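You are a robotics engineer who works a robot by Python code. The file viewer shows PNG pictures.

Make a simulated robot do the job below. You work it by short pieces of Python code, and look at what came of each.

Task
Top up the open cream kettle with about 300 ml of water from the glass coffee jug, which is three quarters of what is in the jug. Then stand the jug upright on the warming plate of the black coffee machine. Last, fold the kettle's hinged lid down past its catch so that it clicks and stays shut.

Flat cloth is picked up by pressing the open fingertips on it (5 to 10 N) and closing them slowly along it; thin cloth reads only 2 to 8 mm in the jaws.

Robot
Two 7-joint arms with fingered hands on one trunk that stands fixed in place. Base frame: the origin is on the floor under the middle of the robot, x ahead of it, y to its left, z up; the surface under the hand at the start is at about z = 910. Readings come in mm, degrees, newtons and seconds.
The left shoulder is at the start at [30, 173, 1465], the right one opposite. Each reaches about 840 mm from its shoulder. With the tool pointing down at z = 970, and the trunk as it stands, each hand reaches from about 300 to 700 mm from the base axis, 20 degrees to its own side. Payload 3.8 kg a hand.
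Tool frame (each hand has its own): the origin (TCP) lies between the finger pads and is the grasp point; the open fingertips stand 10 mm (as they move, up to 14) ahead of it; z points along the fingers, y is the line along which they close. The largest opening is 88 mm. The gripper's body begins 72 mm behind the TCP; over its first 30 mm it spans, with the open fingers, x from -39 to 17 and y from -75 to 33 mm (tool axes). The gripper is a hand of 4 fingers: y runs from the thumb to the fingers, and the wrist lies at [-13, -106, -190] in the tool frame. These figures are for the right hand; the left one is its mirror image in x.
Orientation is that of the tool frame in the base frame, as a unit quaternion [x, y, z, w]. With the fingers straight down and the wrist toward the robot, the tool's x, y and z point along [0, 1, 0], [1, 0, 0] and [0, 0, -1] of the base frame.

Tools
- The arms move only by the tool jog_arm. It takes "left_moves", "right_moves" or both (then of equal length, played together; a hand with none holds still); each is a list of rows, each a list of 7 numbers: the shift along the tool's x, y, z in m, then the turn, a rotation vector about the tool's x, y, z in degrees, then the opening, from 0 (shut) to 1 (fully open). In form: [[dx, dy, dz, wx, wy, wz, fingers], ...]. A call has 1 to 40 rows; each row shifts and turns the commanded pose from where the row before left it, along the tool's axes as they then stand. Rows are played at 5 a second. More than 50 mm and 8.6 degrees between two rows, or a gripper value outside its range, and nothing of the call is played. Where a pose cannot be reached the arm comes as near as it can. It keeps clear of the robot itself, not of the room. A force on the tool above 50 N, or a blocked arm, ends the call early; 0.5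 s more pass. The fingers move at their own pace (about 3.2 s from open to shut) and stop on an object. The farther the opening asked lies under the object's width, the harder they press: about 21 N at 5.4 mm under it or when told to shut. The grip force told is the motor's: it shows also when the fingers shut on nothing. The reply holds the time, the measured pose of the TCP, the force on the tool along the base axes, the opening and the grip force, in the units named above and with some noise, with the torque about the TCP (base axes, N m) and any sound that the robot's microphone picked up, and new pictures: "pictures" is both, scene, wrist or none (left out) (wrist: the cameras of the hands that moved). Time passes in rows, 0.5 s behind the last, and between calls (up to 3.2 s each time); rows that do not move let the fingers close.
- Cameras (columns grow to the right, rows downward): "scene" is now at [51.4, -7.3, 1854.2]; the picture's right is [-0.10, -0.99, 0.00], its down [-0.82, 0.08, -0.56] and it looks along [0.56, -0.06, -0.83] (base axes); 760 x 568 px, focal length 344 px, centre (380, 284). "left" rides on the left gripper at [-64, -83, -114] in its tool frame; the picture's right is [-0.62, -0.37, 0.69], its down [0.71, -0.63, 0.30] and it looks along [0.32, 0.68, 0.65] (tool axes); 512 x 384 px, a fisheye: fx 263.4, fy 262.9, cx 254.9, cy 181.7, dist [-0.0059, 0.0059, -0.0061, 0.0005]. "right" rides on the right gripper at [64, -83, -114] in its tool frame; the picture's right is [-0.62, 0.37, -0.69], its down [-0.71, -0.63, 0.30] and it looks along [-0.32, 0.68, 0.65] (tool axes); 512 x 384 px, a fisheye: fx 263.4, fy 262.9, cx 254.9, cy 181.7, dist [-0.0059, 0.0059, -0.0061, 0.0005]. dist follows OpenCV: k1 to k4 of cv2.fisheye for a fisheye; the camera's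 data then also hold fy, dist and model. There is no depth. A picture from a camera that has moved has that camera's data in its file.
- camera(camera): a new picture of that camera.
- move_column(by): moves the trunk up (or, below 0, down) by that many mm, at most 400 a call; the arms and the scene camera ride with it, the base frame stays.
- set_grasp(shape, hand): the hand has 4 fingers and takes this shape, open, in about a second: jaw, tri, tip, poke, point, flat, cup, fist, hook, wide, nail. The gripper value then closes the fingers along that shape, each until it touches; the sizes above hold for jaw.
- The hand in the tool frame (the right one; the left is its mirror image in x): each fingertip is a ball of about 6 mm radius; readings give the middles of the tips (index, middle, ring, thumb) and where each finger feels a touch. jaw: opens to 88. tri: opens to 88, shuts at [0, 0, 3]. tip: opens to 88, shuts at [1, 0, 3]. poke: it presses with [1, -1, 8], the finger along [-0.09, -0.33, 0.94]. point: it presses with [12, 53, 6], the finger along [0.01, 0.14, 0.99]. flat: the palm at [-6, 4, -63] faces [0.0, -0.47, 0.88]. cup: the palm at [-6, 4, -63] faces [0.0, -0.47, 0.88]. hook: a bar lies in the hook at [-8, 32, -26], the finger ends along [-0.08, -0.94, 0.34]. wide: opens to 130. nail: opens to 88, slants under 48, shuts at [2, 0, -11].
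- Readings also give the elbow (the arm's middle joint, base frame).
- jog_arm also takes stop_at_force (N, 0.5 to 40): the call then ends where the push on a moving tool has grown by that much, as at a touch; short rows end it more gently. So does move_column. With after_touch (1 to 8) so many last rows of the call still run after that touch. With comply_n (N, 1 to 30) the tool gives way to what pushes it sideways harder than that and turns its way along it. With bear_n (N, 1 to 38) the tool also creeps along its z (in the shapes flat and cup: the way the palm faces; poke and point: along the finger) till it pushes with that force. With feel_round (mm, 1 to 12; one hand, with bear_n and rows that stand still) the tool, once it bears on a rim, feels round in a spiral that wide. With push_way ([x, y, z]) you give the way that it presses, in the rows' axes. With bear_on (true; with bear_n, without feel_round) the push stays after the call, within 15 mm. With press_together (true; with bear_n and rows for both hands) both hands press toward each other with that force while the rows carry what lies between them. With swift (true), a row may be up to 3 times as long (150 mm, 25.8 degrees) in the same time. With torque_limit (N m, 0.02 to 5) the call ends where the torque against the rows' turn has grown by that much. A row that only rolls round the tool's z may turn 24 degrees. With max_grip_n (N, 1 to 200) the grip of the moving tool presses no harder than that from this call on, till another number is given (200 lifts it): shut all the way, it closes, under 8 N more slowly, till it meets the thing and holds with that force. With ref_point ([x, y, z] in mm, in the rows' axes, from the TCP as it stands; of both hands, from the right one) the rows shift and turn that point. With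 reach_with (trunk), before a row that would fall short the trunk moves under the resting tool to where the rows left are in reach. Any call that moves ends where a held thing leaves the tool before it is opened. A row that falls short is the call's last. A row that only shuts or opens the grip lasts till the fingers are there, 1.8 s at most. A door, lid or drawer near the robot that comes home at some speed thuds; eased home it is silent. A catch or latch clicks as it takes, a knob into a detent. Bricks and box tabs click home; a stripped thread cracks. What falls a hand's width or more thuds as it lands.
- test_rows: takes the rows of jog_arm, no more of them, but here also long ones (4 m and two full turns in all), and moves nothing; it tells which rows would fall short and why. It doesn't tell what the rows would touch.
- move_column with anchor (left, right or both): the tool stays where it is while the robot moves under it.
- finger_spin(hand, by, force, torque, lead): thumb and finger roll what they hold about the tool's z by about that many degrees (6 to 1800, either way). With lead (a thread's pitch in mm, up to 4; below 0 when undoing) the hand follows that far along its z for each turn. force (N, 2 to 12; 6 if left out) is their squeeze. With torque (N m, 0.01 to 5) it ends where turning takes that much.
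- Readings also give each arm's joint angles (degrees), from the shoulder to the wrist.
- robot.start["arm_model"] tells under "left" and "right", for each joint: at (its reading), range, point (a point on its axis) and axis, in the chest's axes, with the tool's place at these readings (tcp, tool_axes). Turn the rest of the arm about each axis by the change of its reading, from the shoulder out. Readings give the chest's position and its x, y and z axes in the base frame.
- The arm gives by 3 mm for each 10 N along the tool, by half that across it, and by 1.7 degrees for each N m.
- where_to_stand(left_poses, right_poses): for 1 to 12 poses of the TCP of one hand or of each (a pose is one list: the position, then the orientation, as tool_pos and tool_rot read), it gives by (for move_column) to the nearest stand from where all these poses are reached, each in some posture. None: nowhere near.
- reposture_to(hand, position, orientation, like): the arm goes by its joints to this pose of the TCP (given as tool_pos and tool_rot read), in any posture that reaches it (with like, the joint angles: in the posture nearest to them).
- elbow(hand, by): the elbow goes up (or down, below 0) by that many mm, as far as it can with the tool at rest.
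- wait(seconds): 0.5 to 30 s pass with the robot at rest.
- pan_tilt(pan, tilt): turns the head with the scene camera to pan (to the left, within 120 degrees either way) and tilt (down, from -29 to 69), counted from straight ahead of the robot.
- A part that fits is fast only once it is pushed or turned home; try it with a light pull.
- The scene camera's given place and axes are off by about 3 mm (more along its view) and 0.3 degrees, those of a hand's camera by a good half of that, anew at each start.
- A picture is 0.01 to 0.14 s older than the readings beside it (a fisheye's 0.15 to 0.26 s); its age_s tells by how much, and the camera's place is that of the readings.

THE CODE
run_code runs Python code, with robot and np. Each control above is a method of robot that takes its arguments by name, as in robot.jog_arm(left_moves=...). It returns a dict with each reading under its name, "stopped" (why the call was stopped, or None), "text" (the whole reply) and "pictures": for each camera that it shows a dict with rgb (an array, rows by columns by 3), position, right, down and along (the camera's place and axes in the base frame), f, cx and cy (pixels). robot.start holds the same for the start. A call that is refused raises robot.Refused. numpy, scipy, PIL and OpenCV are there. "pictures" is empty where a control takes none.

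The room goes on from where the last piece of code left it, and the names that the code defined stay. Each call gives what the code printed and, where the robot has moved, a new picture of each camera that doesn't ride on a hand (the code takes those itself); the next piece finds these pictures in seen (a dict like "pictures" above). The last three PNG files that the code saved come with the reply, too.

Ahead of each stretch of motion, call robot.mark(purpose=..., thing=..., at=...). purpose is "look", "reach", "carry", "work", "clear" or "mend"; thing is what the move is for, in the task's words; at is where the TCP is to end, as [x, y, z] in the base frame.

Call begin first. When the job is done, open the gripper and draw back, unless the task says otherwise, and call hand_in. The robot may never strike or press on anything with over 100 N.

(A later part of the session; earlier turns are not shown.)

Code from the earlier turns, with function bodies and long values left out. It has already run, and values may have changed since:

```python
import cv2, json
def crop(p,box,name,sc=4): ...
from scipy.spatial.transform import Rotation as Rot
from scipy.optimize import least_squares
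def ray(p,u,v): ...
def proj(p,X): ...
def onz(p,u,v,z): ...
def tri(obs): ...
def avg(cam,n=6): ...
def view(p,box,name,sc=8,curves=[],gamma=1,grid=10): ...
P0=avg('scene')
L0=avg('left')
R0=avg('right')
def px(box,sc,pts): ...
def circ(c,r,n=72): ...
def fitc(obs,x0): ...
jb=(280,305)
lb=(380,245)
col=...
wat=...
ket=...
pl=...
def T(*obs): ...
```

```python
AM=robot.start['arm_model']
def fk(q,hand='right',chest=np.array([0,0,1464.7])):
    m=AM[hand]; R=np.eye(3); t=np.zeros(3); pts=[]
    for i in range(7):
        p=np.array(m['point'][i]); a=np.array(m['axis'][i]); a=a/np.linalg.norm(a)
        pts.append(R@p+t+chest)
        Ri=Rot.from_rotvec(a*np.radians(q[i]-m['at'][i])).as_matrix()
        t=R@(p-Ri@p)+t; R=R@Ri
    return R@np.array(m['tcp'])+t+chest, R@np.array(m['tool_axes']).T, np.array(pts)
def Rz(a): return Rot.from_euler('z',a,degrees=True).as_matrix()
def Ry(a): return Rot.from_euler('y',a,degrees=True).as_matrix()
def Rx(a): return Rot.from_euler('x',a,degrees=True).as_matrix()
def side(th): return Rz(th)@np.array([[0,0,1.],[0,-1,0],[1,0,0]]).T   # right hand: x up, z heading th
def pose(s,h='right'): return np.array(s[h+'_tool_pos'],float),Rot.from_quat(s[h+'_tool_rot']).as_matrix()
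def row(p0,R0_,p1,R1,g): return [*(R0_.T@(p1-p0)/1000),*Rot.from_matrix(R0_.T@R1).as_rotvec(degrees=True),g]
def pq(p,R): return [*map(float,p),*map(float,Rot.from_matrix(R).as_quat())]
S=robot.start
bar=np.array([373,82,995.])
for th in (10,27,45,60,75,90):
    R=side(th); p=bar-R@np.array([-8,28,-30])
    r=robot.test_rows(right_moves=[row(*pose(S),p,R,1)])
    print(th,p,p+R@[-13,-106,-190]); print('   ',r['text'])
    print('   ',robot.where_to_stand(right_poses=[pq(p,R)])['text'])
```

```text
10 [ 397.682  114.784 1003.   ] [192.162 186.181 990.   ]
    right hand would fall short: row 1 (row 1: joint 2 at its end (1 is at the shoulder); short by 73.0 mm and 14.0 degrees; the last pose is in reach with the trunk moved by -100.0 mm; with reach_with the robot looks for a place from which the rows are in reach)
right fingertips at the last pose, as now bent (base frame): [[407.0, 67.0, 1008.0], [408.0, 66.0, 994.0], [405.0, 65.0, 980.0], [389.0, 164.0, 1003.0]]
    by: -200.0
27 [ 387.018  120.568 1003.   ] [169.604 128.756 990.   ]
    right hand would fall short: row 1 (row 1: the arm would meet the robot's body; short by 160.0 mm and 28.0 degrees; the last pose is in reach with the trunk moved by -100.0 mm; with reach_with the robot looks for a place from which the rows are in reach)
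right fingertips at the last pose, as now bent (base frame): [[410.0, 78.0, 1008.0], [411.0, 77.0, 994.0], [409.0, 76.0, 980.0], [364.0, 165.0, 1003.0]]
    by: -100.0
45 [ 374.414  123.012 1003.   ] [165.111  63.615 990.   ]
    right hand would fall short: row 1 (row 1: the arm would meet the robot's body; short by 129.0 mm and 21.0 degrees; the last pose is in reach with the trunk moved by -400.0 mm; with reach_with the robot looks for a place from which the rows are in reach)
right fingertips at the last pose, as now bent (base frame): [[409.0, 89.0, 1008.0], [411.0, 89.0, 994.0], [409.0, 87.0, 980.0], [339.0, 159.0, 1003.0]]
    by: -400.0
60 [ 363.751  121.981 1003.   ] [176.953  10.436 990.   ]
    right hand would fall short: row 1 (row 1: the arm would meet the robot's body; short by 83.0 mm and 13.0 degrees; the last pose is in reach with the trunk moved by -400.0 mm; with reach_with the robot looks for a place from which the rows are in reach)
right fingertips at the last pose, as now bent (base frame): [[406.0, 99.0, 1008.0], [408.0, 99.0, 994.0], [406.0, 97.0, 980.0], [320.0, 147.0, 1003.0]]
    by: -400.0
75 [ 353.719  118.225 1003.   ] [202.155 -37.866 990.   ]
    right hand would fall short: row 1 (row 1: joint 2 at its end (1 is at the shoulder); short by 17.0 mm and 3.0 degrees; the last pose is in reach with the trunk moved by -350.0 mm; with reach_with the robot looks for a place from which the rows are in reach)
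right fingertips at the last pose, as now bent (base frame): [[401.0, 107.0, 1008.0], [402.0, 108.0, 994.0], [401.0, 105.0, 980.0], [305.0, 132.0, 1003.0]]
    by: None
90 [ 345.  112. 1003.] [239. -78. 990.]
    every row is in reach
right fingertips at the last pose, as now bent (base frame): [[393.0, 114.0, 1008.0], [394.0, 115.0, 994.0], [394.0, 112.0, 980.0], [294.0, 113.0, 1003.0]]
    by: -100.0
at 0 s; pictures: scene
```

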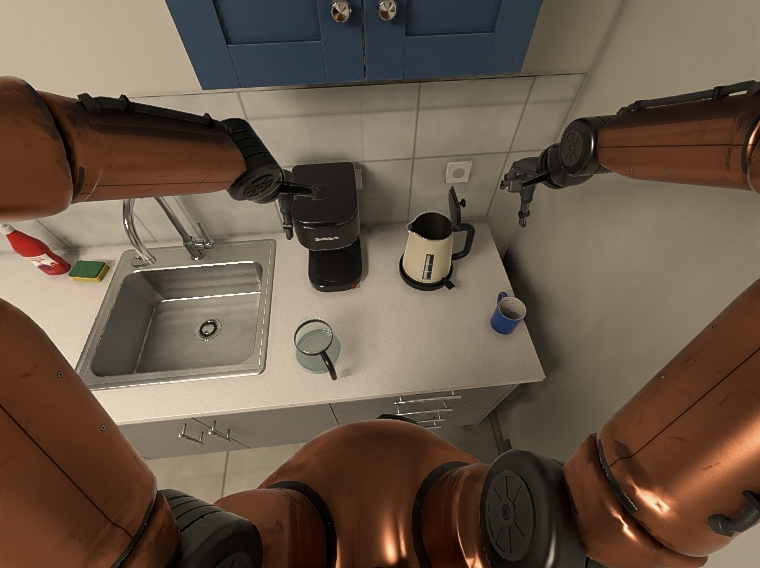

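```python
def ik(p,R,q0,hand='right',dz=0,w=0.002,qref=None):
    rg=np.array(AM[hand]['range']); ch=np.array([0,0,1464.7+dz]); qref=np.array(q0 if qref is None else qref,float)
    def res(q):
        a,B,_=fk(q,hand,ch)
        return np.r_[a-p,3*Rot.from_matrix(B.T@R).as_rotvec(degrees=True),w*(q-qref)]
    r=least_squares(res,np.clip(q0,rg[:,0]+.1,rg[:,1]-.1),bounds=(rg[:,0],rg[:,1]),max_nfev=60)
    return r.x,np.linalg.norm(r.fun[:6]),fk(r.x,hand,ch)[2]
rng=np.random.default_rng(0)
rg=np.array(AM['right']['range'])
import time
t=time.time()
for th in (27,50,70):
  for dz in (0,-100,-250,-400):
    R=side(th); p=bar-R@np.array([-8,28,-30]); out=[]
    for k in range(8):
        q0=rng.uniform(rg[:,0],rg[:,1]); q0[1]=abs(q0[1])
        q,e,pts=ik(p,R,q0,dz=dz)
        if e<1: out.append((min(np.minimum(q-rg[:,0],rg[:,1]-q)),q,pts[3]))
    out.sort(key=lambda a:-a[0])
    print(th,dz)
    for m,q,el in out[:3]: print('    ',round(m),q.round(0),el.round(0))
print(time.time()-t)
```

```text
27 0
27 -100
     2 [-68. 116. -13.  86.  81. -86.  94.] [ 139.  122. 1288.]
     0 [-76. 118. -17.  86. -92.  78. -85.] [ 106.  131. 1283.]
27 -250
     8 [ -51.   88.    4.  113.   64. -107.   87.] [ 233.   71. 1278.]
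     7 [-113.  111.  -41.  113.  113.  -36.   89.] [ -64.  135. 1177.]
     5 [ -47.   88.    7.  113. -119.  110.  -94.] [ 246.   61. 1272.]
27 -400
     14 [-115.   89.  -53.  127.  -82.   33.  -97.] [ -81.  118. 1154.]
     8 [ -49.   62.   13.  127. -114.  107. -107.] [ 221.    3. 1258.]
50 0
50 -100
     0 [ -69.  118.  -17.   99. -122.   91.  -69.] [ 138.  120. 1279.]
     0 [  10.  118.   17.   99.  150.  112. -142.] [ 296. -145. 1182.]
     0 [  10.  118.   17.   99.  150.  112. -142.] [ 296. -145. 1182.]
50 -250
     20 [-79.  94. -22. 127.  56. -86. 116.] [ 104.  138. 1268.]
     5 [ -50.   87.   -4.  127.   40. -110.   95.] [ 240.   64. 1281.]
     3 [ -46.   87.   -2.  127.   36. -112.   91.] [ 255.   51. 1277.]
50 -400
     5 [-59.  57.  -6. 142.  43. -96.  87.] [ 182.    7. 1287.]
     2 [ -28.   61.   23.  142.   30. -113.   63.] [ 286.  -75. 1238.]
     0 [  26.  118.   64.  142.  -34. -109.  -26.] [ 294. -202.  879.]
70 0
70 -100
     9 [ 12. 109.   8. 105. -43. -99.  44.] [ 317. -179. 1214.]
     7 [ 20. 111.  12. 105. -49. -93.  38.] [ 305. -209. 1197.]
     1 [ -35.  112.  -14.  105.    6. -114.   90.] [ 270.   25. 1276.]
70 -250
     15 [ 14.  91.  22. 132. -37. -99.  29.] [ 345. -221. 1155.]
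     5 [  32.  100.   30.  132.  135.   85. -167.] [ 304. -285. 1083.]
     4 [  -7.   85.    9.  132.  -22. -111.   51.] [ 350. -126. 1223.]
70 -400
3.8068435192108154
at 0 s; pictures: none, as the robot has not moved
```

```python
def rows_via(S,poses,g=1,h='right'):
    p0,Ra=pose(S,h); out=[]
    for p,R in poses:
        out.append(row(p0,Ra,np.array(p,float),R,g)); p0,Ra=np.array(p,float),R
    return out
for th in (35,45,55,65,75):
  for dz in (0,50,100,150,200,300):
    R=side(th); p=bar-R@np.array([-8,28,-30])+[0,0,dz]
    r=robot.test_rows(right_moves=rows_via(S,[(p+[60,-150,120],side(th+10)),(p,R)]))
    print(th,dz,r['text'].split('\n')[0][:230])
print(r.keys())
view(L0,(440,270,512,384),'a.png',7);view(R0,(0,260,80,384),'b.png',7)
```

```text
35 0 right hand would fall short: row 2 (row 2: the arm would meet the robot's body; short by 134.0 mm and 7.0 degrees; the last pose is in reach with the trunk moved by -400.0 mm; with reach_with the robot looks for a place from which
35 50 right hand would fall short: row 2 (row 2: the arm would meet the robot's body; short by 134.0 mm and 7.0 degrees; the last pose is in reach with the trunk moved by -350.0 mm; with reach_with the robot looks for a place from which
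35 100 right hand would fall short: row 2 (row 2: the arm would meet the robot's body; short by 134.0 mm and 7.0 degrees; the last pose is in reach with the trunk moved by -300.0 mm; with reach_with the robot looks for a place from which
35 150 right hand would fall short: row 2 (row 2: the arm would meet the robot's body; short by 134.0 mm and 7.0 degrees; the last pose is in reach with the trunk moved by -250.0 mm; with reach_with the robot looks for a place from which
35 200 right hand would fall short: row 1, 2 (row 1: joint 4 at its end (1 is at the shoulder); short by 66.0 mm and 21.0 degrees; the last pose is in reach with the trunk moved by -200.0 mm; with reach_with the robot looks for a place f
35 300 right hand would fall short: row 1, 2 (row 1: joint 4 at its end (1 is at the shoulder); short by 91.0 mm and 32.0 degrees; the last pose is in reach with the trunk moved by -50.0 mm; with reach_with the robot looks for a place fr
45 0 right hand would fall short: row 2 (row 2: the arm would meet the robot's body; short by 115.0 mm and 6.0 degrees; the last pose is in reach with the trunk moved by -400.0 mm; with reach_with the robot looks for a place from which
45 50 right hand would fall short: row 2 (row 2: the arm would meet the robot's body; short by 115.0 mm and 6.0 degrees; the last pose is in reach with the trunk moved by -350.0 mm; with reach_with the robot looks for a place from which
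45 100 right hand would fall short: row 2 (row 2: the arm would meet the robot's body; short by 115.0 mm and 6.0 degrees; the last pose is in reach with the trunk moved by -300.0 mm; with reach_with the robot looks for a place from which
45 150 right hand would fall short: row 2 (row 2: the arm would meet the robot's body; short by 115.0 mm and 6.0 degrees; the last pose is in reach with the trunk moved by -250.0 mm; with reach_with the robot looks for a place from which
45 200 right hand would fall short: row 2 (row 2: the arm would meet the robot's body; short by 115.0 mm and 6.0 degrees; the last pose is in reach with the trunk moved by -200.0 mm; with reach_with the robot looks for a place from which
45 300 right hand would fall short: row 1, 2 (row 1: joint 4 at its end (1 is at the shoulder); short by 73.0 mm and 24.0 degrees; the last pose is in reach with the trunk moved by -100.0 mm; with reach_with the robot looks for a place f
55 0 right hand would fall short: row 2 (row 2: the arm would meet the robot's body; short by 86.0 mm and 4.0 degrees; the last pose is in reach with the trunk moved by -400.0 mm; with reach_with the robot looks for a place from which 
55 50 right hand would fall short: row 2 (row 2: the arm would meet the robot's body; short by 86.0 mm and 4.0 degrees; the last pose is in reach with the trunk moved by -350.0 mm; with reach_with the robot looks for a place from which 
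55 100 right hand would fall short: row 2 (row 2: the arm would meet the robot's body; short by 85.0 mm and 4.0 degrees; the last pose is in reach with the trunk moved by -300.0 mm; with reach_with the robot looks for a place from which 
55 150 right hand would fall short: row 2 (row 2: the arm would meet the robot's body; short by 85.0 mm and 4.0 degrees; the last pose is in reach with the trunk moved by -250.0 mm; with reach_with the robot looks for a place from which 
55 200 right hand would fall short: row 2 (row 2: the arm would meet the robot's body; short by 85.0 mm and 4.0 degrees; the last pose is in reach with the trunk moved by -200.0 mm; with reach_with the robot looks for a place from which 
55 300 right hand would fall short: row 1, 2 (row 1: joint 4 at its end (1 is at the shoulder); short by 48.0 mm and 15.0 degrees; the last pose is in reach with the trunk moved by -100.0 mm; with reach_with the robot looks for a place f
65 0 right hand would fall short: row 2 (row 2: joint 2 at its end (1 is at the shoulder); short by 41.0 mm and 2.0 degrees; no clear posture reaches the last pose from here; it does with the tool turned by [-10.0, 4.0, 11.0] degrees a
65 50 right hand would fall short: row 2 (row 2: the arm would meet the robot's body; short by 49.0 mm and 2.0 degrees; no clear posture reaches the last pose from here; it does with the tool turned by [0.0, 0.0, 15.0] degrees about the
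65 100 right hand would fall short: row 2 (row 2: the arm would meet the robot's body; short by 49.0 mm and 2.0 degrees; no clear posture reaches the last pose from here; it does with the tool turned by [0.0, 0.0, 15.0] degrees about the
65 150 right hand would fall short: row 2 (row 2: the arm would meet the robot's body; short by 49.0 mm and 2.0 degrees; no clear posture reaches the last pose from here; it does with the tool turned by [0.0, 0.0, 15.0] degrees about the
65 200 right hand would fall short: row 2 (row 2: the arm would meet the robot's body; short by 49.0 mm and 2.0 degrees; no clear posture reaches the last pose from here; it does with the tool turned by [0.0, 0.0, 15.0] degrees about the
65 300 right hand would fall short: row 2 (row 2: joint 4 at its end (1 is at the shoulder); short by 201.0 mm and 10.0 degrees; the last pose is in reach with the trunk moved by -450.0 mm; with reach_with the robot looks for a place fro
75 0 right hand would fall short: row 2 (row 2: joint 2 at its end (1 is at the shoulder); short by 23.0 mm and 1.0 degrees; the last pose is in reach with the trunk moved by -350.0 mm; with reach_with the robot looks for a place from 
75 50 right hand would fall short: row 2 (row 2: the arm would meet the robot's body; short by 9.0 mm and 0.0 degrees; the last pose is in reach with the trunk moved by -300.0 mm; with reach_with the robot looks for a place from which t
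75 100 right hand would fall short: row 2 (row 2: the arm would meet the robot's body; short by 9.0 mm and 0.0 degrees; the last pose is in reach with the trunk moved by -250.0 mm; with reach_with the robot looks for a place from which t
75 150 right hand would fall short: row 2 (row 2: the arm would meet the robot's body; short by 9.0 mm and 0.0 degrees; the last pose is in reach with the trunk moved by -200.0 mm; with reach_with the robot looks for a place from which t
75 200 right hand would fall short: row 2 (row 2: the arm would meet the robot's body; short by 9.0 mm and 0.0 degrees; the last pose is in reach with the trunk moved by -150.0 mm; with reach_with the robot looks for a place from which t
75 300 right hand would fall short: row 2 (row 2: the arm would meet the robot's body; short by 9.0 mm and 0.0 degrees; the last pose is in reach with the trunk moved by -50.0 mm; with reach_with the robot looks for a place from which th
dict_keys(['stopped', 'text', 'right hand would fall short', 'right fingertips at the last pose, as now bent (base frame)', 'pictures'])
at 0 s; pictures: scene, a.png, b.png
```

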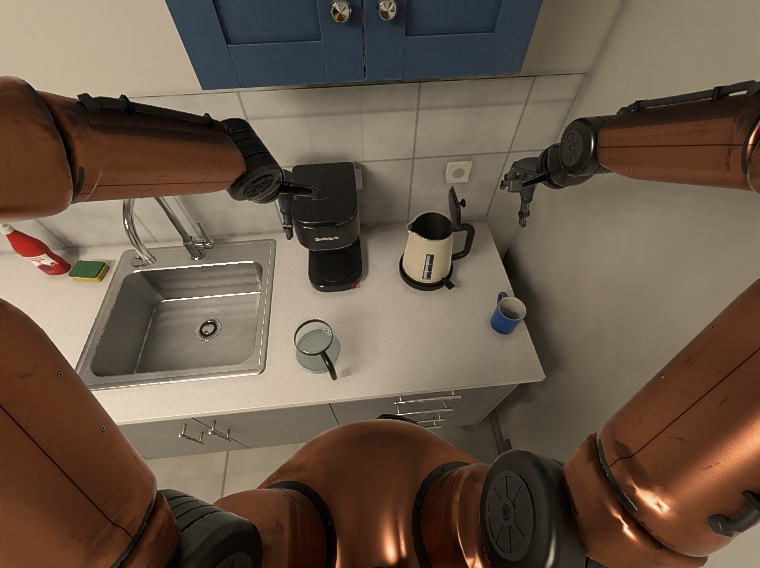

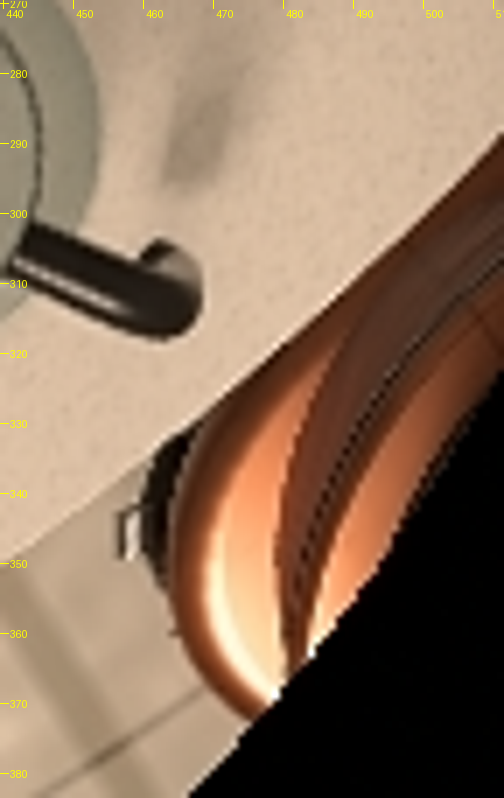

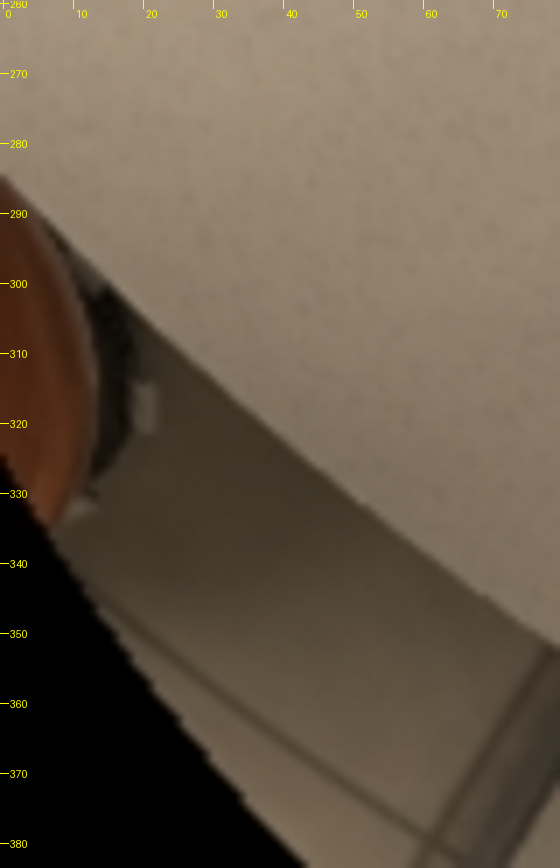

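```python
robot.mark(purpose='reach',thing='glass coffee jug',at=[352,115,1003])
S=robot.set_grasp(shape='hook',hand='right')
print(S['text'])
R1=avg('right',3);P1=avg('scene',3)
view(R1,(0,0,512,384),'a.png',2,gamma=.6,grid=50)
view(P1,(480,130,600,240),'b.png',8,gamma=.5)
```

```text
t: 1.6
left_tool_pos: [517.3, 107.2, 1410.2]
left_tool_rot: [0.707, 0.707, 0.0, 0.0]
left_force: [0.7, 0.2, 0.7]
left_ft_torque: [0.01, -0.03, 0.01]
left_opening: 87.7
left_grip_force: 0.1
left_shape: jaw
left_fingertips: [[-5.1, 49.0, 1.9], [8.8, 50.1, 2.9], [23.3, 49.7, -0.6], [0.2, -50.2, 1.2]]
left_joint angles: [-20.7, 22.3, -7.7, 110.9, -60.5, 25.1, 58.9]
left_elbow: [175.7, 222.2, 1752.7]
right_tool_pos: [509.4, -305.6, 1406.6]
right_tool_rot: [0.708, 0.707, 0.001, 0.0]
right_force: [0.2, 0.3, -0.6]
right_ft_torque: [-0.01, 0.01, 0.02]
right_opening: 40.0
right_grip_force: 0.1
right_shape: hook
right_fingertips: [[7.3, 28.2, -13.7], [-9.2, 31.8, -7.9], [-24.2, 30.3, -10.2], [42.2, 41.0, -35.4]]
right_joint angles: [16.0, 14.4, 2.8, 108.2, -26.0, 18.3, 1.6]
right_elbow: [140.3, -306.8, 1738.7]
trunk travel left (down, up): [-472.0, 118.0]
chest position: [0.1, -0.3, 1464.7]
chest axes: [[1.0, 0.0, -0.0003], [0.0, 1.0, 0.0001], [0.0003, -0.0001, 1.0]]
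head pan, tilt: [-5.8, 55.8]
at 2 s; pictures: scene, a.png, b.png
```

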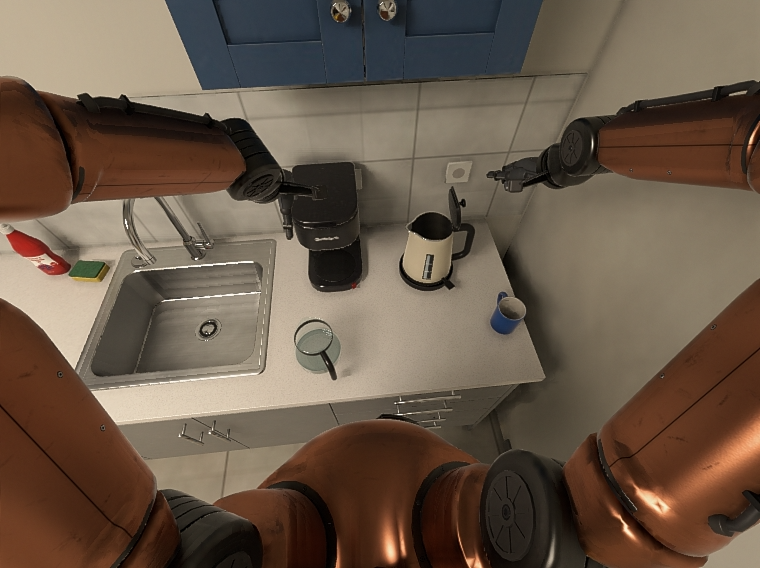

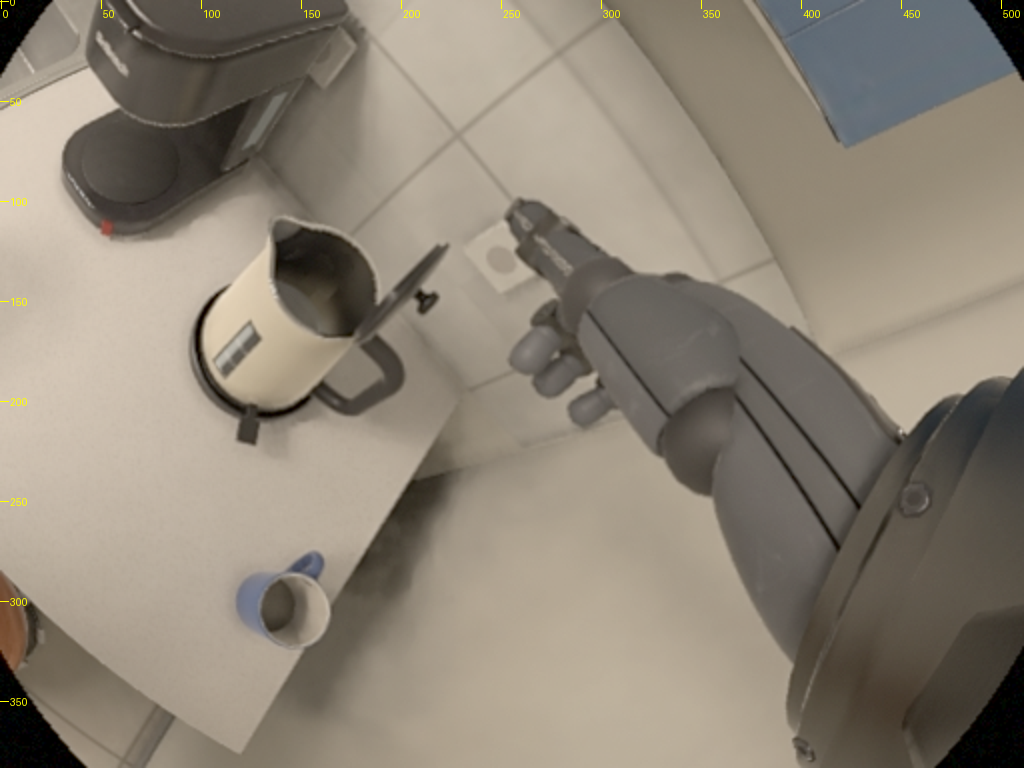

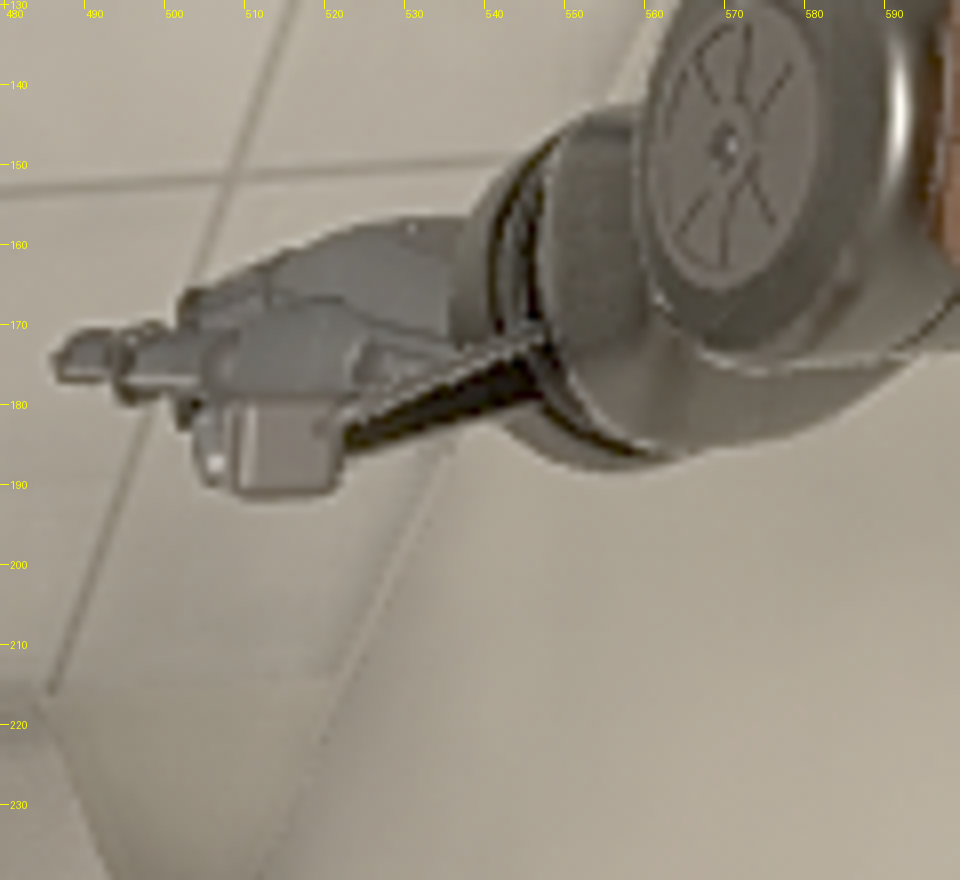

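```python
for a,b in [((263,108),(488,175)),((297,146),(504,174)),((352,220),(528,177))]:
    X,e=tri([(R1,*a),(P1,*b)]); p,R=pose(S); print(R.T@(X-p),e)
Rg=side(52); pg=np.array([-95,0,90])-Rg@np.array([-8,25,-35])
lip=np.array([58,0,140.])
def tool_from_jug(pj,Rj): return pj+Rj@pg,Rj@Rg
def pourpose(L,psi,tilt):
    Rj=Rz(psi)@Ry(tilt); return tool_from_jug(np.array(L)-Rj@lip,Rj)
from scipy.spatial.transform import Slerp
def follow(poses,q,dz,n=6):
    out=[]
    for (p0,Ra),(p1,Rb) in zip(poses[:-1],poses[1:]):
        sl=Slerp([0,1],Rot.from_matrix([Ra,Rb])); em=0
        for s in np.linspace(0,1,n+1)[1:]:
            q,e,pts=ik(p0+(p1-p0)*s,sl(s).as_matrix(),q,dz=dz,w=.02); em=max(e,em)
        out.append((q,em,pts))
    return out
for dz in (-100,-150):
  for psi in (0,-30):
    p,R=pose(S); G=tool_from_jug(np.array([458,125,910.]),Rz(26.5))
    ps=[(p+[0,0,dz],R),(G[0]-G[1][:,2]*130+[0,0,20],G[1]),G,tool_from_jug(np.array([530,30,1000.]),Rz(10)),pourpose([650,-200,1190],psi,20),pourpose([700,-215,1175],psi,60),pourpose([705,-215,1165],psi,88),pourpose([620,-150,1170],psi,10),tool_from_jug(np.array([580,69,958.]),Rz(0)),tool_from_jug(np.array([751,69,950.]),Rz(0))]
    print(dz,psi)
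    for q,e,pts in follow(ps,np.array(S['right_joint angles']),dz): print('   ',q.round(0),round(e,1),'elbow',pts[3].round(0),'wrist',pts[5].round(0))
    print(robot.where_to_stand(right_poses=[pq(*a) for a in ps[1:]])['text'])
```

```text
[ 44.004  47.799 -31.843] [0.6, 0.6]
[ 17.994  37.901 -40.123] [1.4, 1.4]
[  8.629 -21.604 -78.279] [0.6, 0.6]
-100 0
    [ 80. 104.  25. 117. -96. -38.  39.] 0.0 elbow [  97. -416. 1161.] wrist [ 188. -170. 1015.]
    [ 56. 118.  27. 105. -76. -51.  25.] 0.0 elbow [ 194. -313. 1123.] wrist [214. -43. 995.]
    [ 60. 111.  38. 120. -56. -59.   8.] 0.0 elbow [ 195. -350. 1149.] wrist [ 248.  -62. 1085.]
    [ 73.  68.  60. 136.  -8. -45.  13.] 0.0 elbow [ 147. -476. 1365.] wrist [ 301. -241. 1259.]
    [-11.  32. -23.  97.  29.  26.  52.] 0.0 elbow [ 226. -240. 1615.] wrist [ 477. -256. 1452.]
    [ -1.  69. -29.  13.  23.  96.  83.] 5.0 elbow [ 342. -216. 1442.] wrist [ 630. -256. 1513.]
    [ 35.  63.  15. 136. -33. -82.  52.] 0.0 elbow [ 283. -369. 1418.] wrist [ 264. -191. 1177.]
    [ 13. 103.  23.  99. -27. -94.  40.] 0.0 elbow [ 332. -187. 1248.] wrist [ 286.   28. 1043.]
    [  6. 107.  27.  58. -26. -62.  53.] 0.0 elbow [ 329. -146. 1243.] wrist [ 457.   28. 1035.]
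by: None
-100 -30
    [ 80. 104.  25. 117. -96. -38.  39.] 0.0 elbow [  97. -416. 1161.] wrist [ 188. -170. 1015.]
    [ 56. 118.  27. 105. -76. -51.  25.] 0.0 elbow [ 194. -313. 1123.] wrist [214. -43. 995.]
    [ 60. 111.  38. 120. -56. -59.   8.] 0.0 elbow [ 195. -350. 1149.] wrist [ 248.  -62. 1085.]
    [ 53. 112.  74. 128. -14. -98. -14.] 0.0 elbow [ 235. -332. 1170.] wrist [ 327.  -61. 1259.]
    [  34.  102.  115.   97.   39. -108.  -28.] 0.0 elbow [ 313. -296. 1264.] wrist [ 486. -139. 1452.]
    [  12.   83.  124.   31.   52. -105.  -50.] 0.0 elbow [ 347. -226. 1406.] wrist [ 626. -217. 1514.]
    [  48.  114.   57.  122.  -32. -102.   -4.] 0.0 elbow [ 243. -303. 1158.] wrist [ 291.   -8. 1177.]
    [ 37. 118.  41.  99. -49. -75.  17.] 0.0 elbow [ 260. -251. 1151.] wrist [ 286.   28. 1043.]
    [ 20. 117.  53.  58. -47. -51.  37.] 0.0 elbow [ 300. -178. 1186.] wrist [ 457.   28. 1035.]
by: None
-150 0
    [ 86. 102.  31. 127. -87. -31.  28.] 0.0 elbow [  72. -427. 1118.] wrist [ 188. -170. 1015.]
    [ 63. 118.  32. 116. -68. -44.  12.] 0.0 elbow [ 170. -330. 1068.] wrist [214. -43. 995.]
    [ 63. 112.  45. 128. -48. -57.  -4.] 0.0 elbow [ 184. -354. 1095.] wrist [ 248.  -62. 1085.]
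    [ 77.  69.  72. 139.   8. -45.   0.] 0.0 elbow [ 131. -481. 1316.] wrist [ 301. -241. 1259.]
    [ 50.  49.  76.  94. 110. -55. -57.] 0.0 elbow [ 216. -403. 1448.] wrist [ 477. -256. 1452.]
    [   7.   67.   64.   13.  114. -101.  -86.] 13.7 elbow [ 335. -216. 1416.] wrist [ 617. -255. 1510.]
    [ 83.  99.  64. 141. -14. -51. -18.] 0.0 elbow [ 103. -442. 1149.] wrist [ 264. -191. 1177.]
    [ 41. 118.  47. 107. -47. -73.   6.] 0.0 elbow [ 252. -265. 1098.] wrist [ 286.   28. 1043.]
    [ 25. 115.  61.  70. -44. -50.  23.] 0.0 elbow [ 300. -205. 1139.] wrist [ 457.   28. 1035.]
by: None
-150 -30
    [ 86. 102.  31. 127. -87. -31.  28.] 0.0 elbow [  72. -427. 1118.] wrist [ 188. -170. 1015.]
    [ 63. 118.  32. 116. -68. -44.  12.] 0.0 elbow [ 170. -330. 1068.] wrist [214. -43. 995.]
    [ 63. 112.  45. 128. -48. -57.  -4.] 0.0 elbow [ 184. -354. 1095.] wrist [ 248.  -62. 1085.]
    [  49.  113.   83.  131.  -10. -103.  -22.] 0.0 elbow [ 249. -317. 1124.] wrist [ 327.  -61. 1259.]
    [  27.  101.  124.   93.   36. -115.  -33.] 0.0 elbow [ 328. -272. 1235.] wrist [ 486. -139. 1452.]
    [   3.   75.  130.   13.   44. -104.  -56.] 4.2 elbow [ 337. -196. 1417.] wrist [ 620. -217. 1512.]
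    [  17.   76.   38.  127.   12. -113.   42.] 192.1 elbow [ 342. -257. 1336.] wrist [ 291.   -8. 1177.]
    [  3.  93.  19. 107. -15. -99.  47.] 0.0 elbow [ 350. -160. 1268.] wrist [ 286.   28. 1043.]
    [  1.  96.  19.  70. -16. -66.  56.] 0.0 elbow [ 347. -144. 1255.] wrist [ 457.   28. 1035.]
by: None
at 2 s; pictures: scene
```

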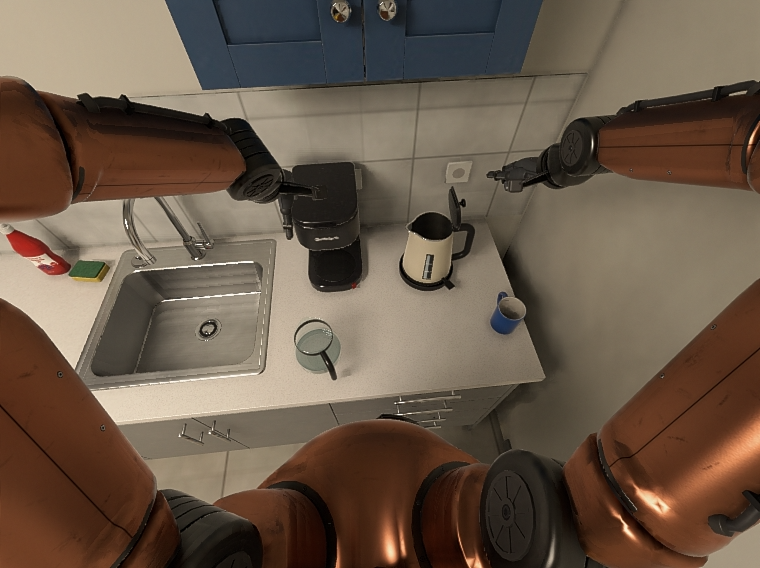

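```python
from scipy.interpolate import PchipInterpolator
from scipy.spatial.transform import RotationSpline
def path(p0,Ra,way,v=30,w=6,ease=True):
    P=np.array([p0]+[np.array(a,float) for a,_ in way]); Rs=Rot.from_matrix([Ra]+[b for _,b in way])
    d=[max(np.linalg.norm(P[i+1]-P[i])/v,np.degrees((Rs[i].inv()*Rs[i+1]).magnitude())/w,1e-3) for i in range(len(way))]
    t=np.r_[0,np.cumsum(d)]
    fp=PchipInterpolator(t,P); fr=RotationSpline(t,Rs) if len(way)>1 else Slerp(t,Rs)
    n=int(np.ceil(t[-1]))+(2 if ease else 0)
    wt=np.ones(n)
    if ease:
        for i in range(n): wt[i]=min(1,(i+1)/3,(n-i)/3)
    s=np.minimum(np.cumsum(wt)/wt.sum()*t[-1],t[-1])
    return [(fp(x),fr(x).as_matrix()) for x in s]
def mk(way,g,v=30,w=6,h='right',ease=True):
    return [[float(x) for x in r] for r in rows_via(S,path(*pose(S,h),way,v,w,ease),g,h)]
def brief(s,h='right'):
    print('\n'.join(l for l in s['text'].split('\n') if not l.startswith(('left' if h=='right' else 'right','chest axes','head'))))
def jog(rows,h='right',**k):
    global S
    S=robot.jog_arm(**{h+'_moves':rows},**k); brief(S,h); return S
Rp=side(78); pp=np.array([373,82,1005.])-Rp@np.array([-8,8,95]); print(pp)
robot.mark(purpose='reach',thing='glass coffee jug',at=[float(x) for x in pp])
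S=robot.move_column(by=-100); brief(S)
rows=mk([(pp,Rp)],1,v=35,w=7)
print(len(rows),robot.test_rows(right_moves=rows)['text'])
```

```text
[ 345.423   -9.261 1013.   ]
t: 3.4
right_tool_pos: [509.7, -306.9, 1307.0]
right_tool_rot: [0.708, 0.707, 0.001, 0.0]
right_force: [-0.5, -0.7, 0.1]
right_ft_torque: [0.01, 0.0, 0.04]
right_opening: 39.6
right_grip_force: 0.0
right_shape: hook
right_fingertips: [[6.4, 28.1, -14.8], [-8.8, 30.8, -9.1], [-24.7, 26.2, -13.1], [42.2, 41.0, -35.4]]
right_joint angles: [16.1, 14.4, 2.9, 108.0, -25.8, 18.4, 1.4]
right_elbow: [140.4, -307.0, 1638.3]
trunk travel left (down, up): [-372.0, 218.0]
chest position: [-1.1, -0.3, 1365.4]
15 every row is in reach
right fingertips at the last pose, as now bent (base frame): [[369.0, -27.0, 1019.0], [373.0, -23.0, 1003.0], [367.0, -26.0, 988.0], [378.0, -51.0, 1055.0]]
at 3 s; pictures: scene
```

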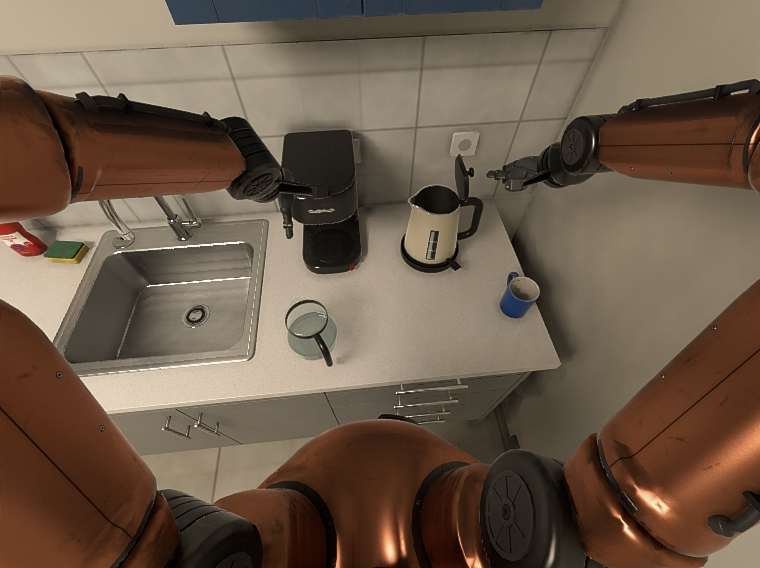

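```python
P2=avg('scene');L2=avg('left');R2=avg('right')
jog(rows)
P3=avg('scene');L3=avg('left');R3=avg('right');S3=S
view(R3,(0,0,512,384),'a.png',2,gamma=.8,grid=50)
view(L3,(0,0,512,384),'b.png',2,gamma=.8,grid=50)
```

```text
t: 7.8
right_tool_pos: [344.7, -8.1, 1011.8]
right_tool_rot: [0.55, 0.445, 0.549, -0.445]
right_force: [-0.8, 0.4, 0.1]
right_ft_torque: [0.03, 0.01, -0.01]
right_opening: 39.6
right_grip_force: 0.0
right_shape: hook
right_fingertips: [[6.4, 28.1, -14.8], [-8.8, 30.8, -9.1], [-24.7, 26.2, -13.1], [42.2, 41.0, -35.4]]
right_joint angles: [65.6, 100.1, 19.0, 112.7, -88.2, -53.6, 41.5]
right_elbow: [169.2, -407.6, 1185.5]
right joints allow a turn about the tool's z of: [260.0, -290.0]
trunk travel left (down, up): [-372.0, 218.0]
chest position: [-1.0, -0.6, 1365.6]
at 8 s; pictures: scene, a.png, b.png
```

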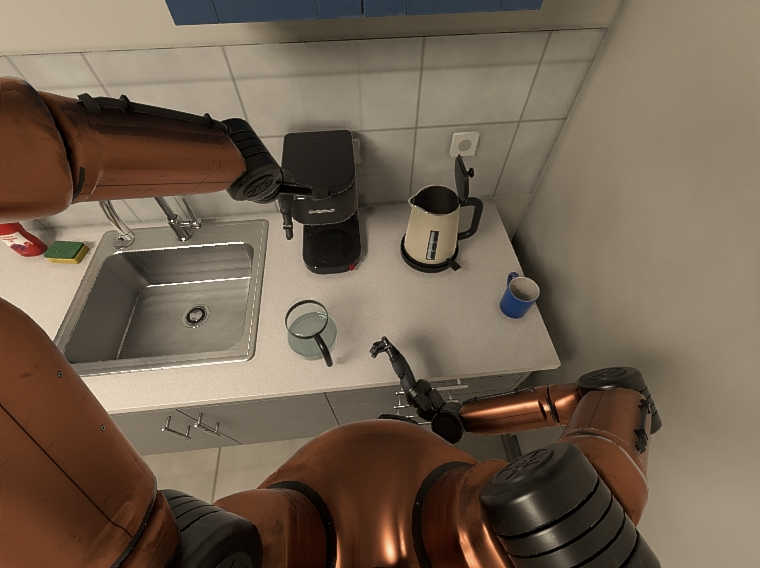

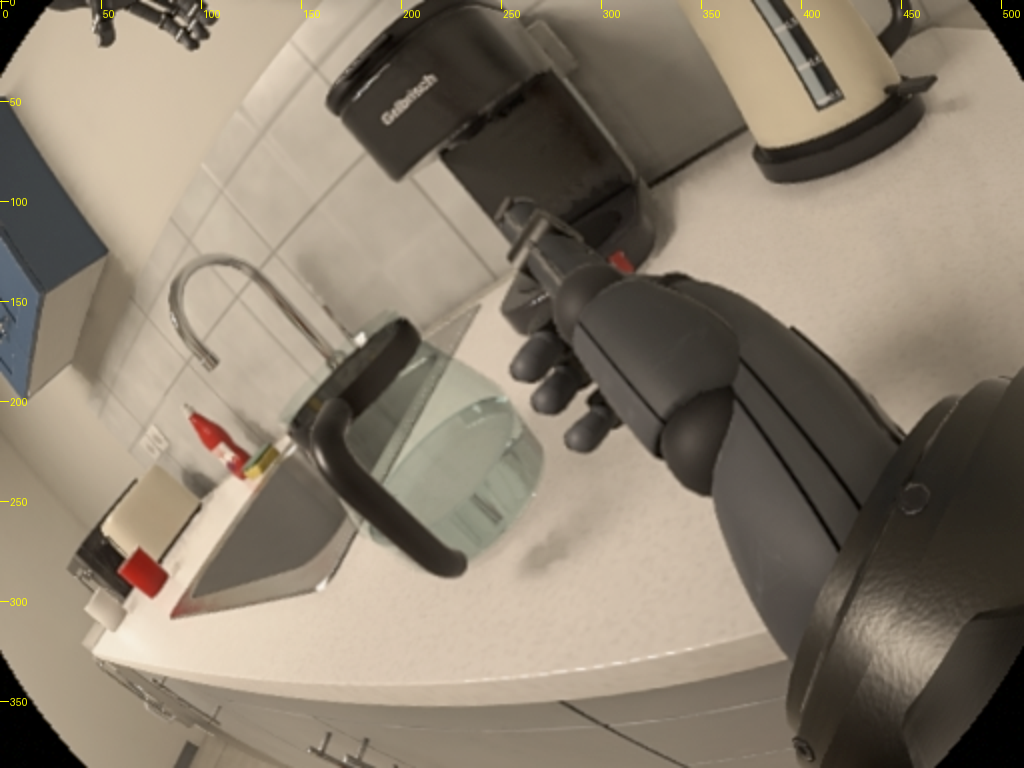

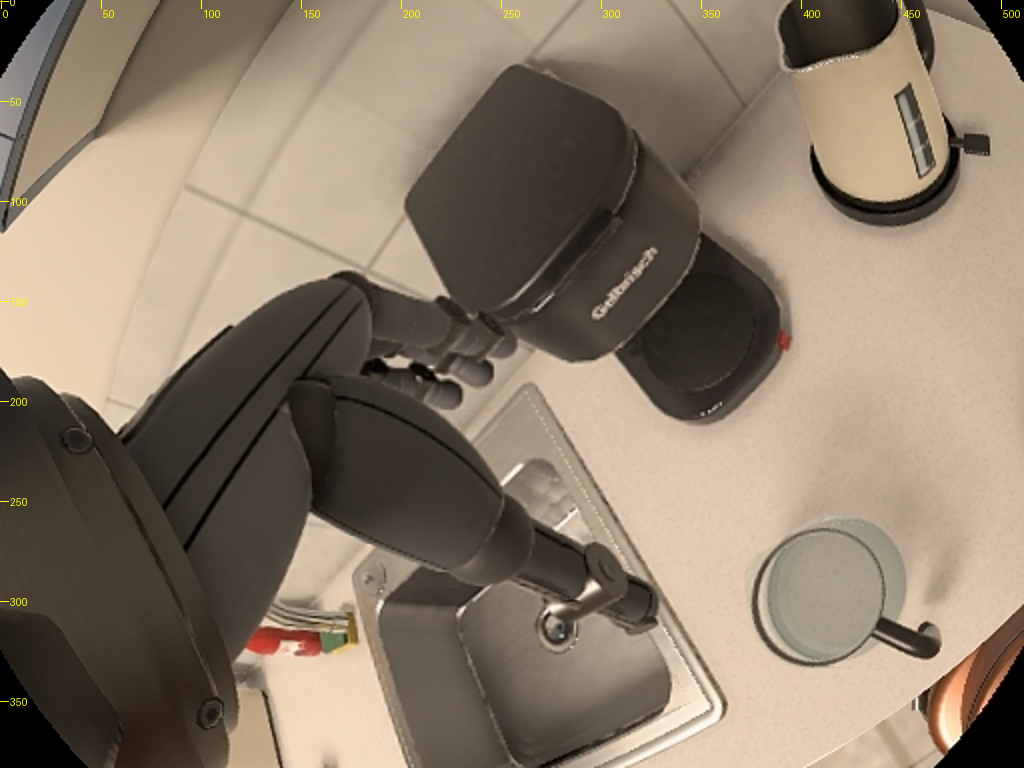

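```python
def rect(p,target,f=900,W=900,H=800,up=(0,0,1),level=False):
    a=np.array(target,float)-p['position']; a/=np.linalg.norm(a)
    r=np.cross(a,up); r/=np.linalg.norm(r); d=np.cross(a,r)
    q=dict(position=p['position'],right=r,down=d,along=a,f=f,cx=W/2,cy=H/2)
    u,v=np.meshgrid(np.arange(W),np.arange(H))
    D=a+((u-W/2)/f)[...,None]*r+((v-H/2)/f)[...,None]*d
    m=proj(p,p['position']+D.reshape(-1,3)*100).reshape(H,W,2).astype(np.float32)
    q['rgb']=cv2.remap(p['rgb'],m[...,0],m[...,1],cv2.INTER_CUBIC); return q
def show(q,name,curves=[],gamma=1): view(q,(0,0,q['rgb'].shape[1],q['rgb'].shape[0]),name,1,curves,gamma,100)
Q3=rect(R3,[440,115,985],f=1400); show(Q3,'a.png',[circ([458,125,1036],48.5),circ([458,125,950],62)])
QL3=rect(L3,[430,110,1000],f=1800,up=(1,0,0)); show(QL3,'b.png',[circ([458,125,1036],48.5),circ([458,125,950],62)])
QP3=rect(P3,[400,40,1000],f=2400,up=(1,0,0)); show(QP3,'c.png',[circ([458,125,1036],48.5),circ([458,125,950],62),pose(S)[0]+np.array(S['right_fingertips'])@pose(S)[1].T],gamma=.7)
```

```text
at 8 s; pictures: a.png, b.png, c.png
```

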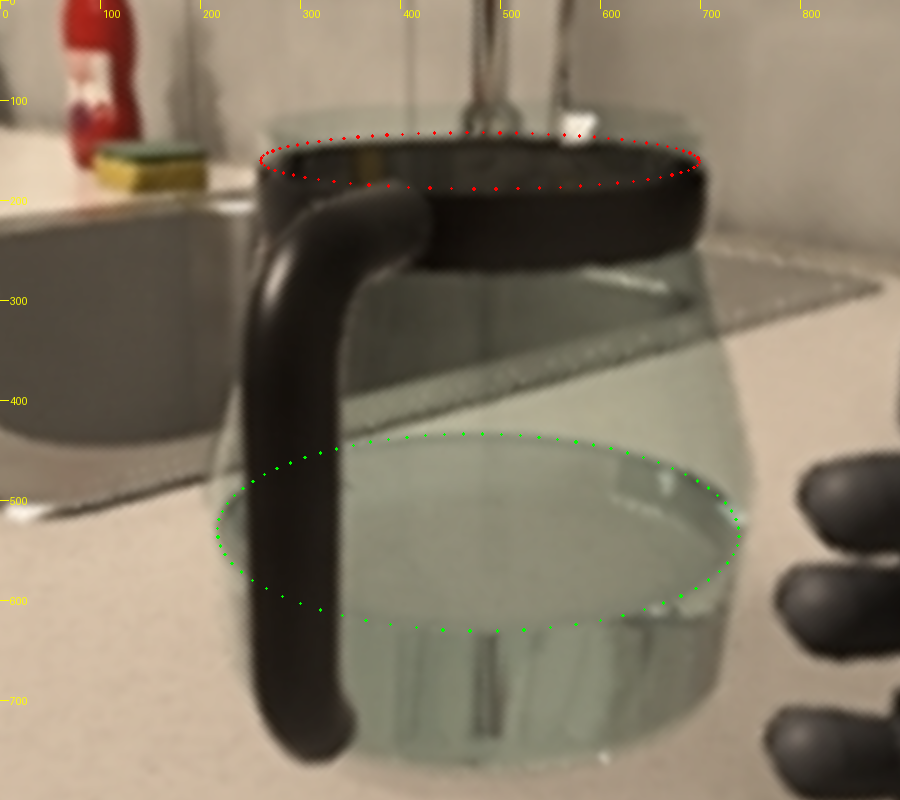

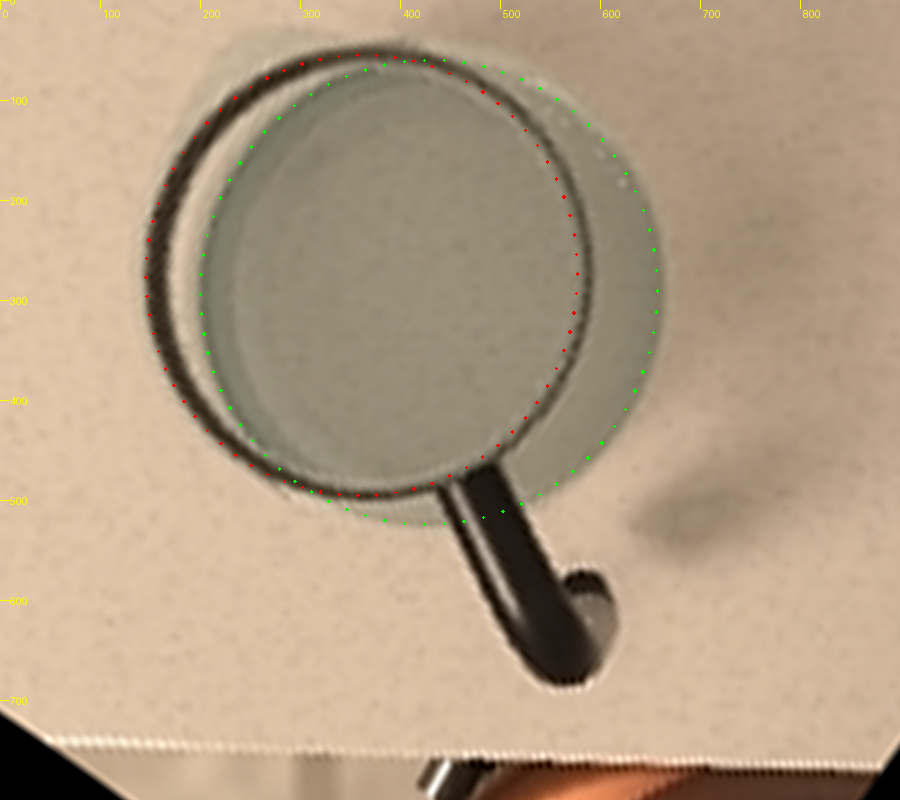

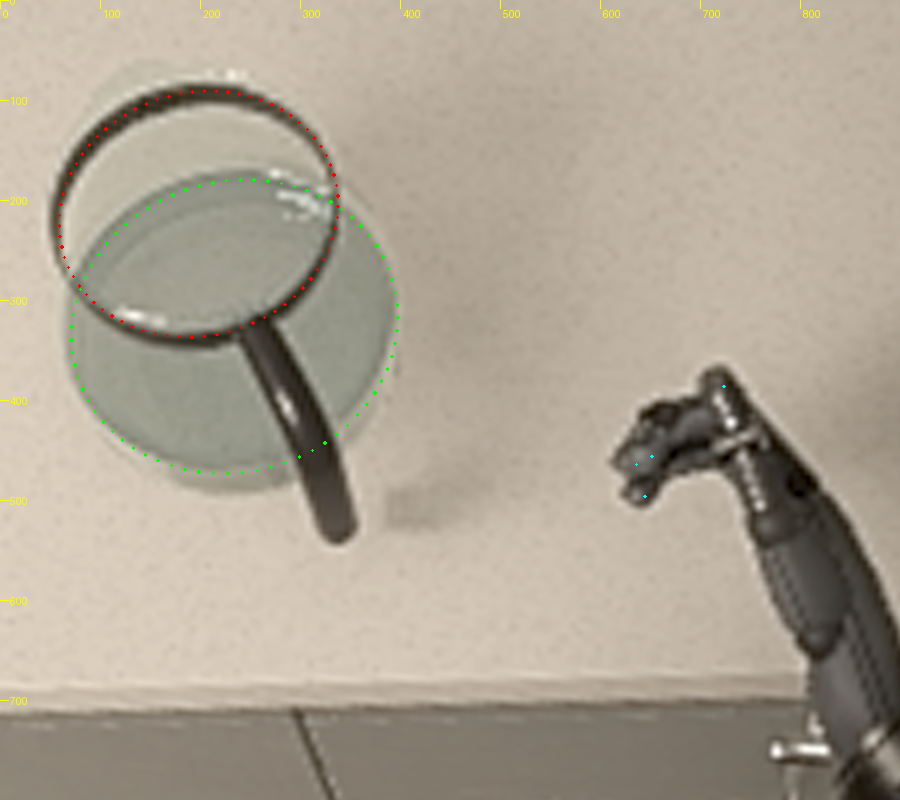

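```python
C=np.array([458,124.5,910.])
def onplane(p,u,v,o,n):
    d=ray(p,u,v); return p['position']+d*((np.array(o)-p['position'])@n)/(d@n)
print('end',tri([(Q3,315,720),(QL3,584,596),(QP3,337,522)]))
print('corner',tri([(Q3,296,330),(QL3,565,650)]),tri([(Q3,296,690),(QL3,588,625)]))
for hd in (26.5,):
    e=Rz(hd)[:,0]; n=Rz(hd)[:,1]
    for q in [(392,222),(360,238),(330,255),(307,290),(295,350),(292,450),(295,550),(297,650),(303,705),(315,722)]:
        X=onplane(Q3,*q,C,n); print(q,X.round(1),round((X-C)@e,1), 'w per 90px',round(90/1400*((X-Q3['position'])@Q3['along']),1))
print('profile')
for q in [(700,122),(705,180),(703,240),(700,262),(717,330),(738,400),(752,470),(750,530),(738,600),(722,680),(258,125),(257,180),(245,350),(222,420),(203,490),(208,540),(232,610)]:
    d=ray(Q3,*q); o=Q3['position']; t=((C-o)[:2]@d[:2])/(d[:2]@d[:2]); X=o+t*d; print(q,round(np.hypot(*(X-C)[:2]),1),round(X[2],1))
print('spout',onz(QL3,250,32,1043),onz(QP3,130,65,1043))
print('bottom',onz(Q3,480,772,910)-C,onz(QP3,240,492,910)-C)
```

```text
end (array([377.237,  83.615, 943.81 ]), [0.5, 1.2, 1.5])
corner (array([ 373.691,   80.653, 1018.679]), [0.0, 0.0]) (array([370.531,  80.481, 953.278]), [0.3, 0.3])
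(392, 222) [ 412.9  102.  1029.4] -50.4 w per 90px 17.3
(360, 238) [ 399.5   95.4 1028.9] -65.3 w per 90px 16.5
(330, 255) [ 388.1   89.7 1028.1] -78.1 w per 90px 15.8
(307, 290) [ 379.8   85.5 1023.7] -87.3 w per 90px 15.3
(295, 350) [ 375.2   83.2 1014.5] -92.5 w per 90px 15.2
(292, 450) [373.1  82.2 997.4] -94.8 w per 90px 15.4
(295, 550) [373.   82.1 979. ] -95.0 w per 90px 15.7
(297, 650) [372.5  81.8 959.9] -95.6 w per 90px 16.0
(303, 705) [373.9  82.5 948.1] -94.0 w per 90px 16.3
(315, 722) [377.9  84.6 942.2] -89.5 w per 90px 16.7
profile
(700, 122) 47.9 1044.4
(705, 180) 49.6 1032.0
(703, 240) 49.8 1018.8
(700, 262) 49.4 1013.8
(717, 330) 54.0 998.7
(738, 400) 59.5 983.0
(752, 470) 63.7 966.8
(750, 530) 64.1 952.1
(738, 600) 62.5 934.1
(722, 680) 59.9 912.6
(258, 125) 49.0 1043.6
(257, 180) 49.6 1031.7
(245, 350) 53.9 993.4
(222, 420) 59.8 977.4
(203, 490) 64.9 961.1
(208, 540) 64.4 948.5
(232, 610) 59.7 929.8
spout [ 510.772  147.322 1043.   ] [ 513.714  150.539 1043.   ]
bottom [-33.378 -35.795   0.   ] [-52.924   1.937   0.   ]
at 8 s; pictures: none, as the robot has not moved
```

```python
r=robot.camera(camera='right'); print(r['text'], r.keys())
B=np.array([372.5,81.5,1000.])
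def at_bar(y,z,th): 
    R=side(th); return B-R@np.array([0,y,z]),R
way=[at_bar(8,20,77),at_bar(9,-14,76),at_bar(14.5,-26,76),at_bar(26,-33,77)]
rows1=rows_via(S,path(*pose(S),way[:1],v=20,ease=False)+path(*way[0],way[1:],v=7,ease=False),1)
rows1=[[float(x) for x in r] for r in rows1]
print(len(rows1),robot.test_rows(right_moves=rows1)['text'])
```

```text
taken dict_keys(['stopped', 'text', 'taken', 'pictures'])
13 every row is in reach
right fingertips at the last pose, as now bent (base frame): [[379.0, 100.0, 1008.0], [383.0, 104.0, 992.0], [377.0, 101.0, 977.0], [387.0, 76.0, 1043.0]]
at 8 s; pictures: scene
```

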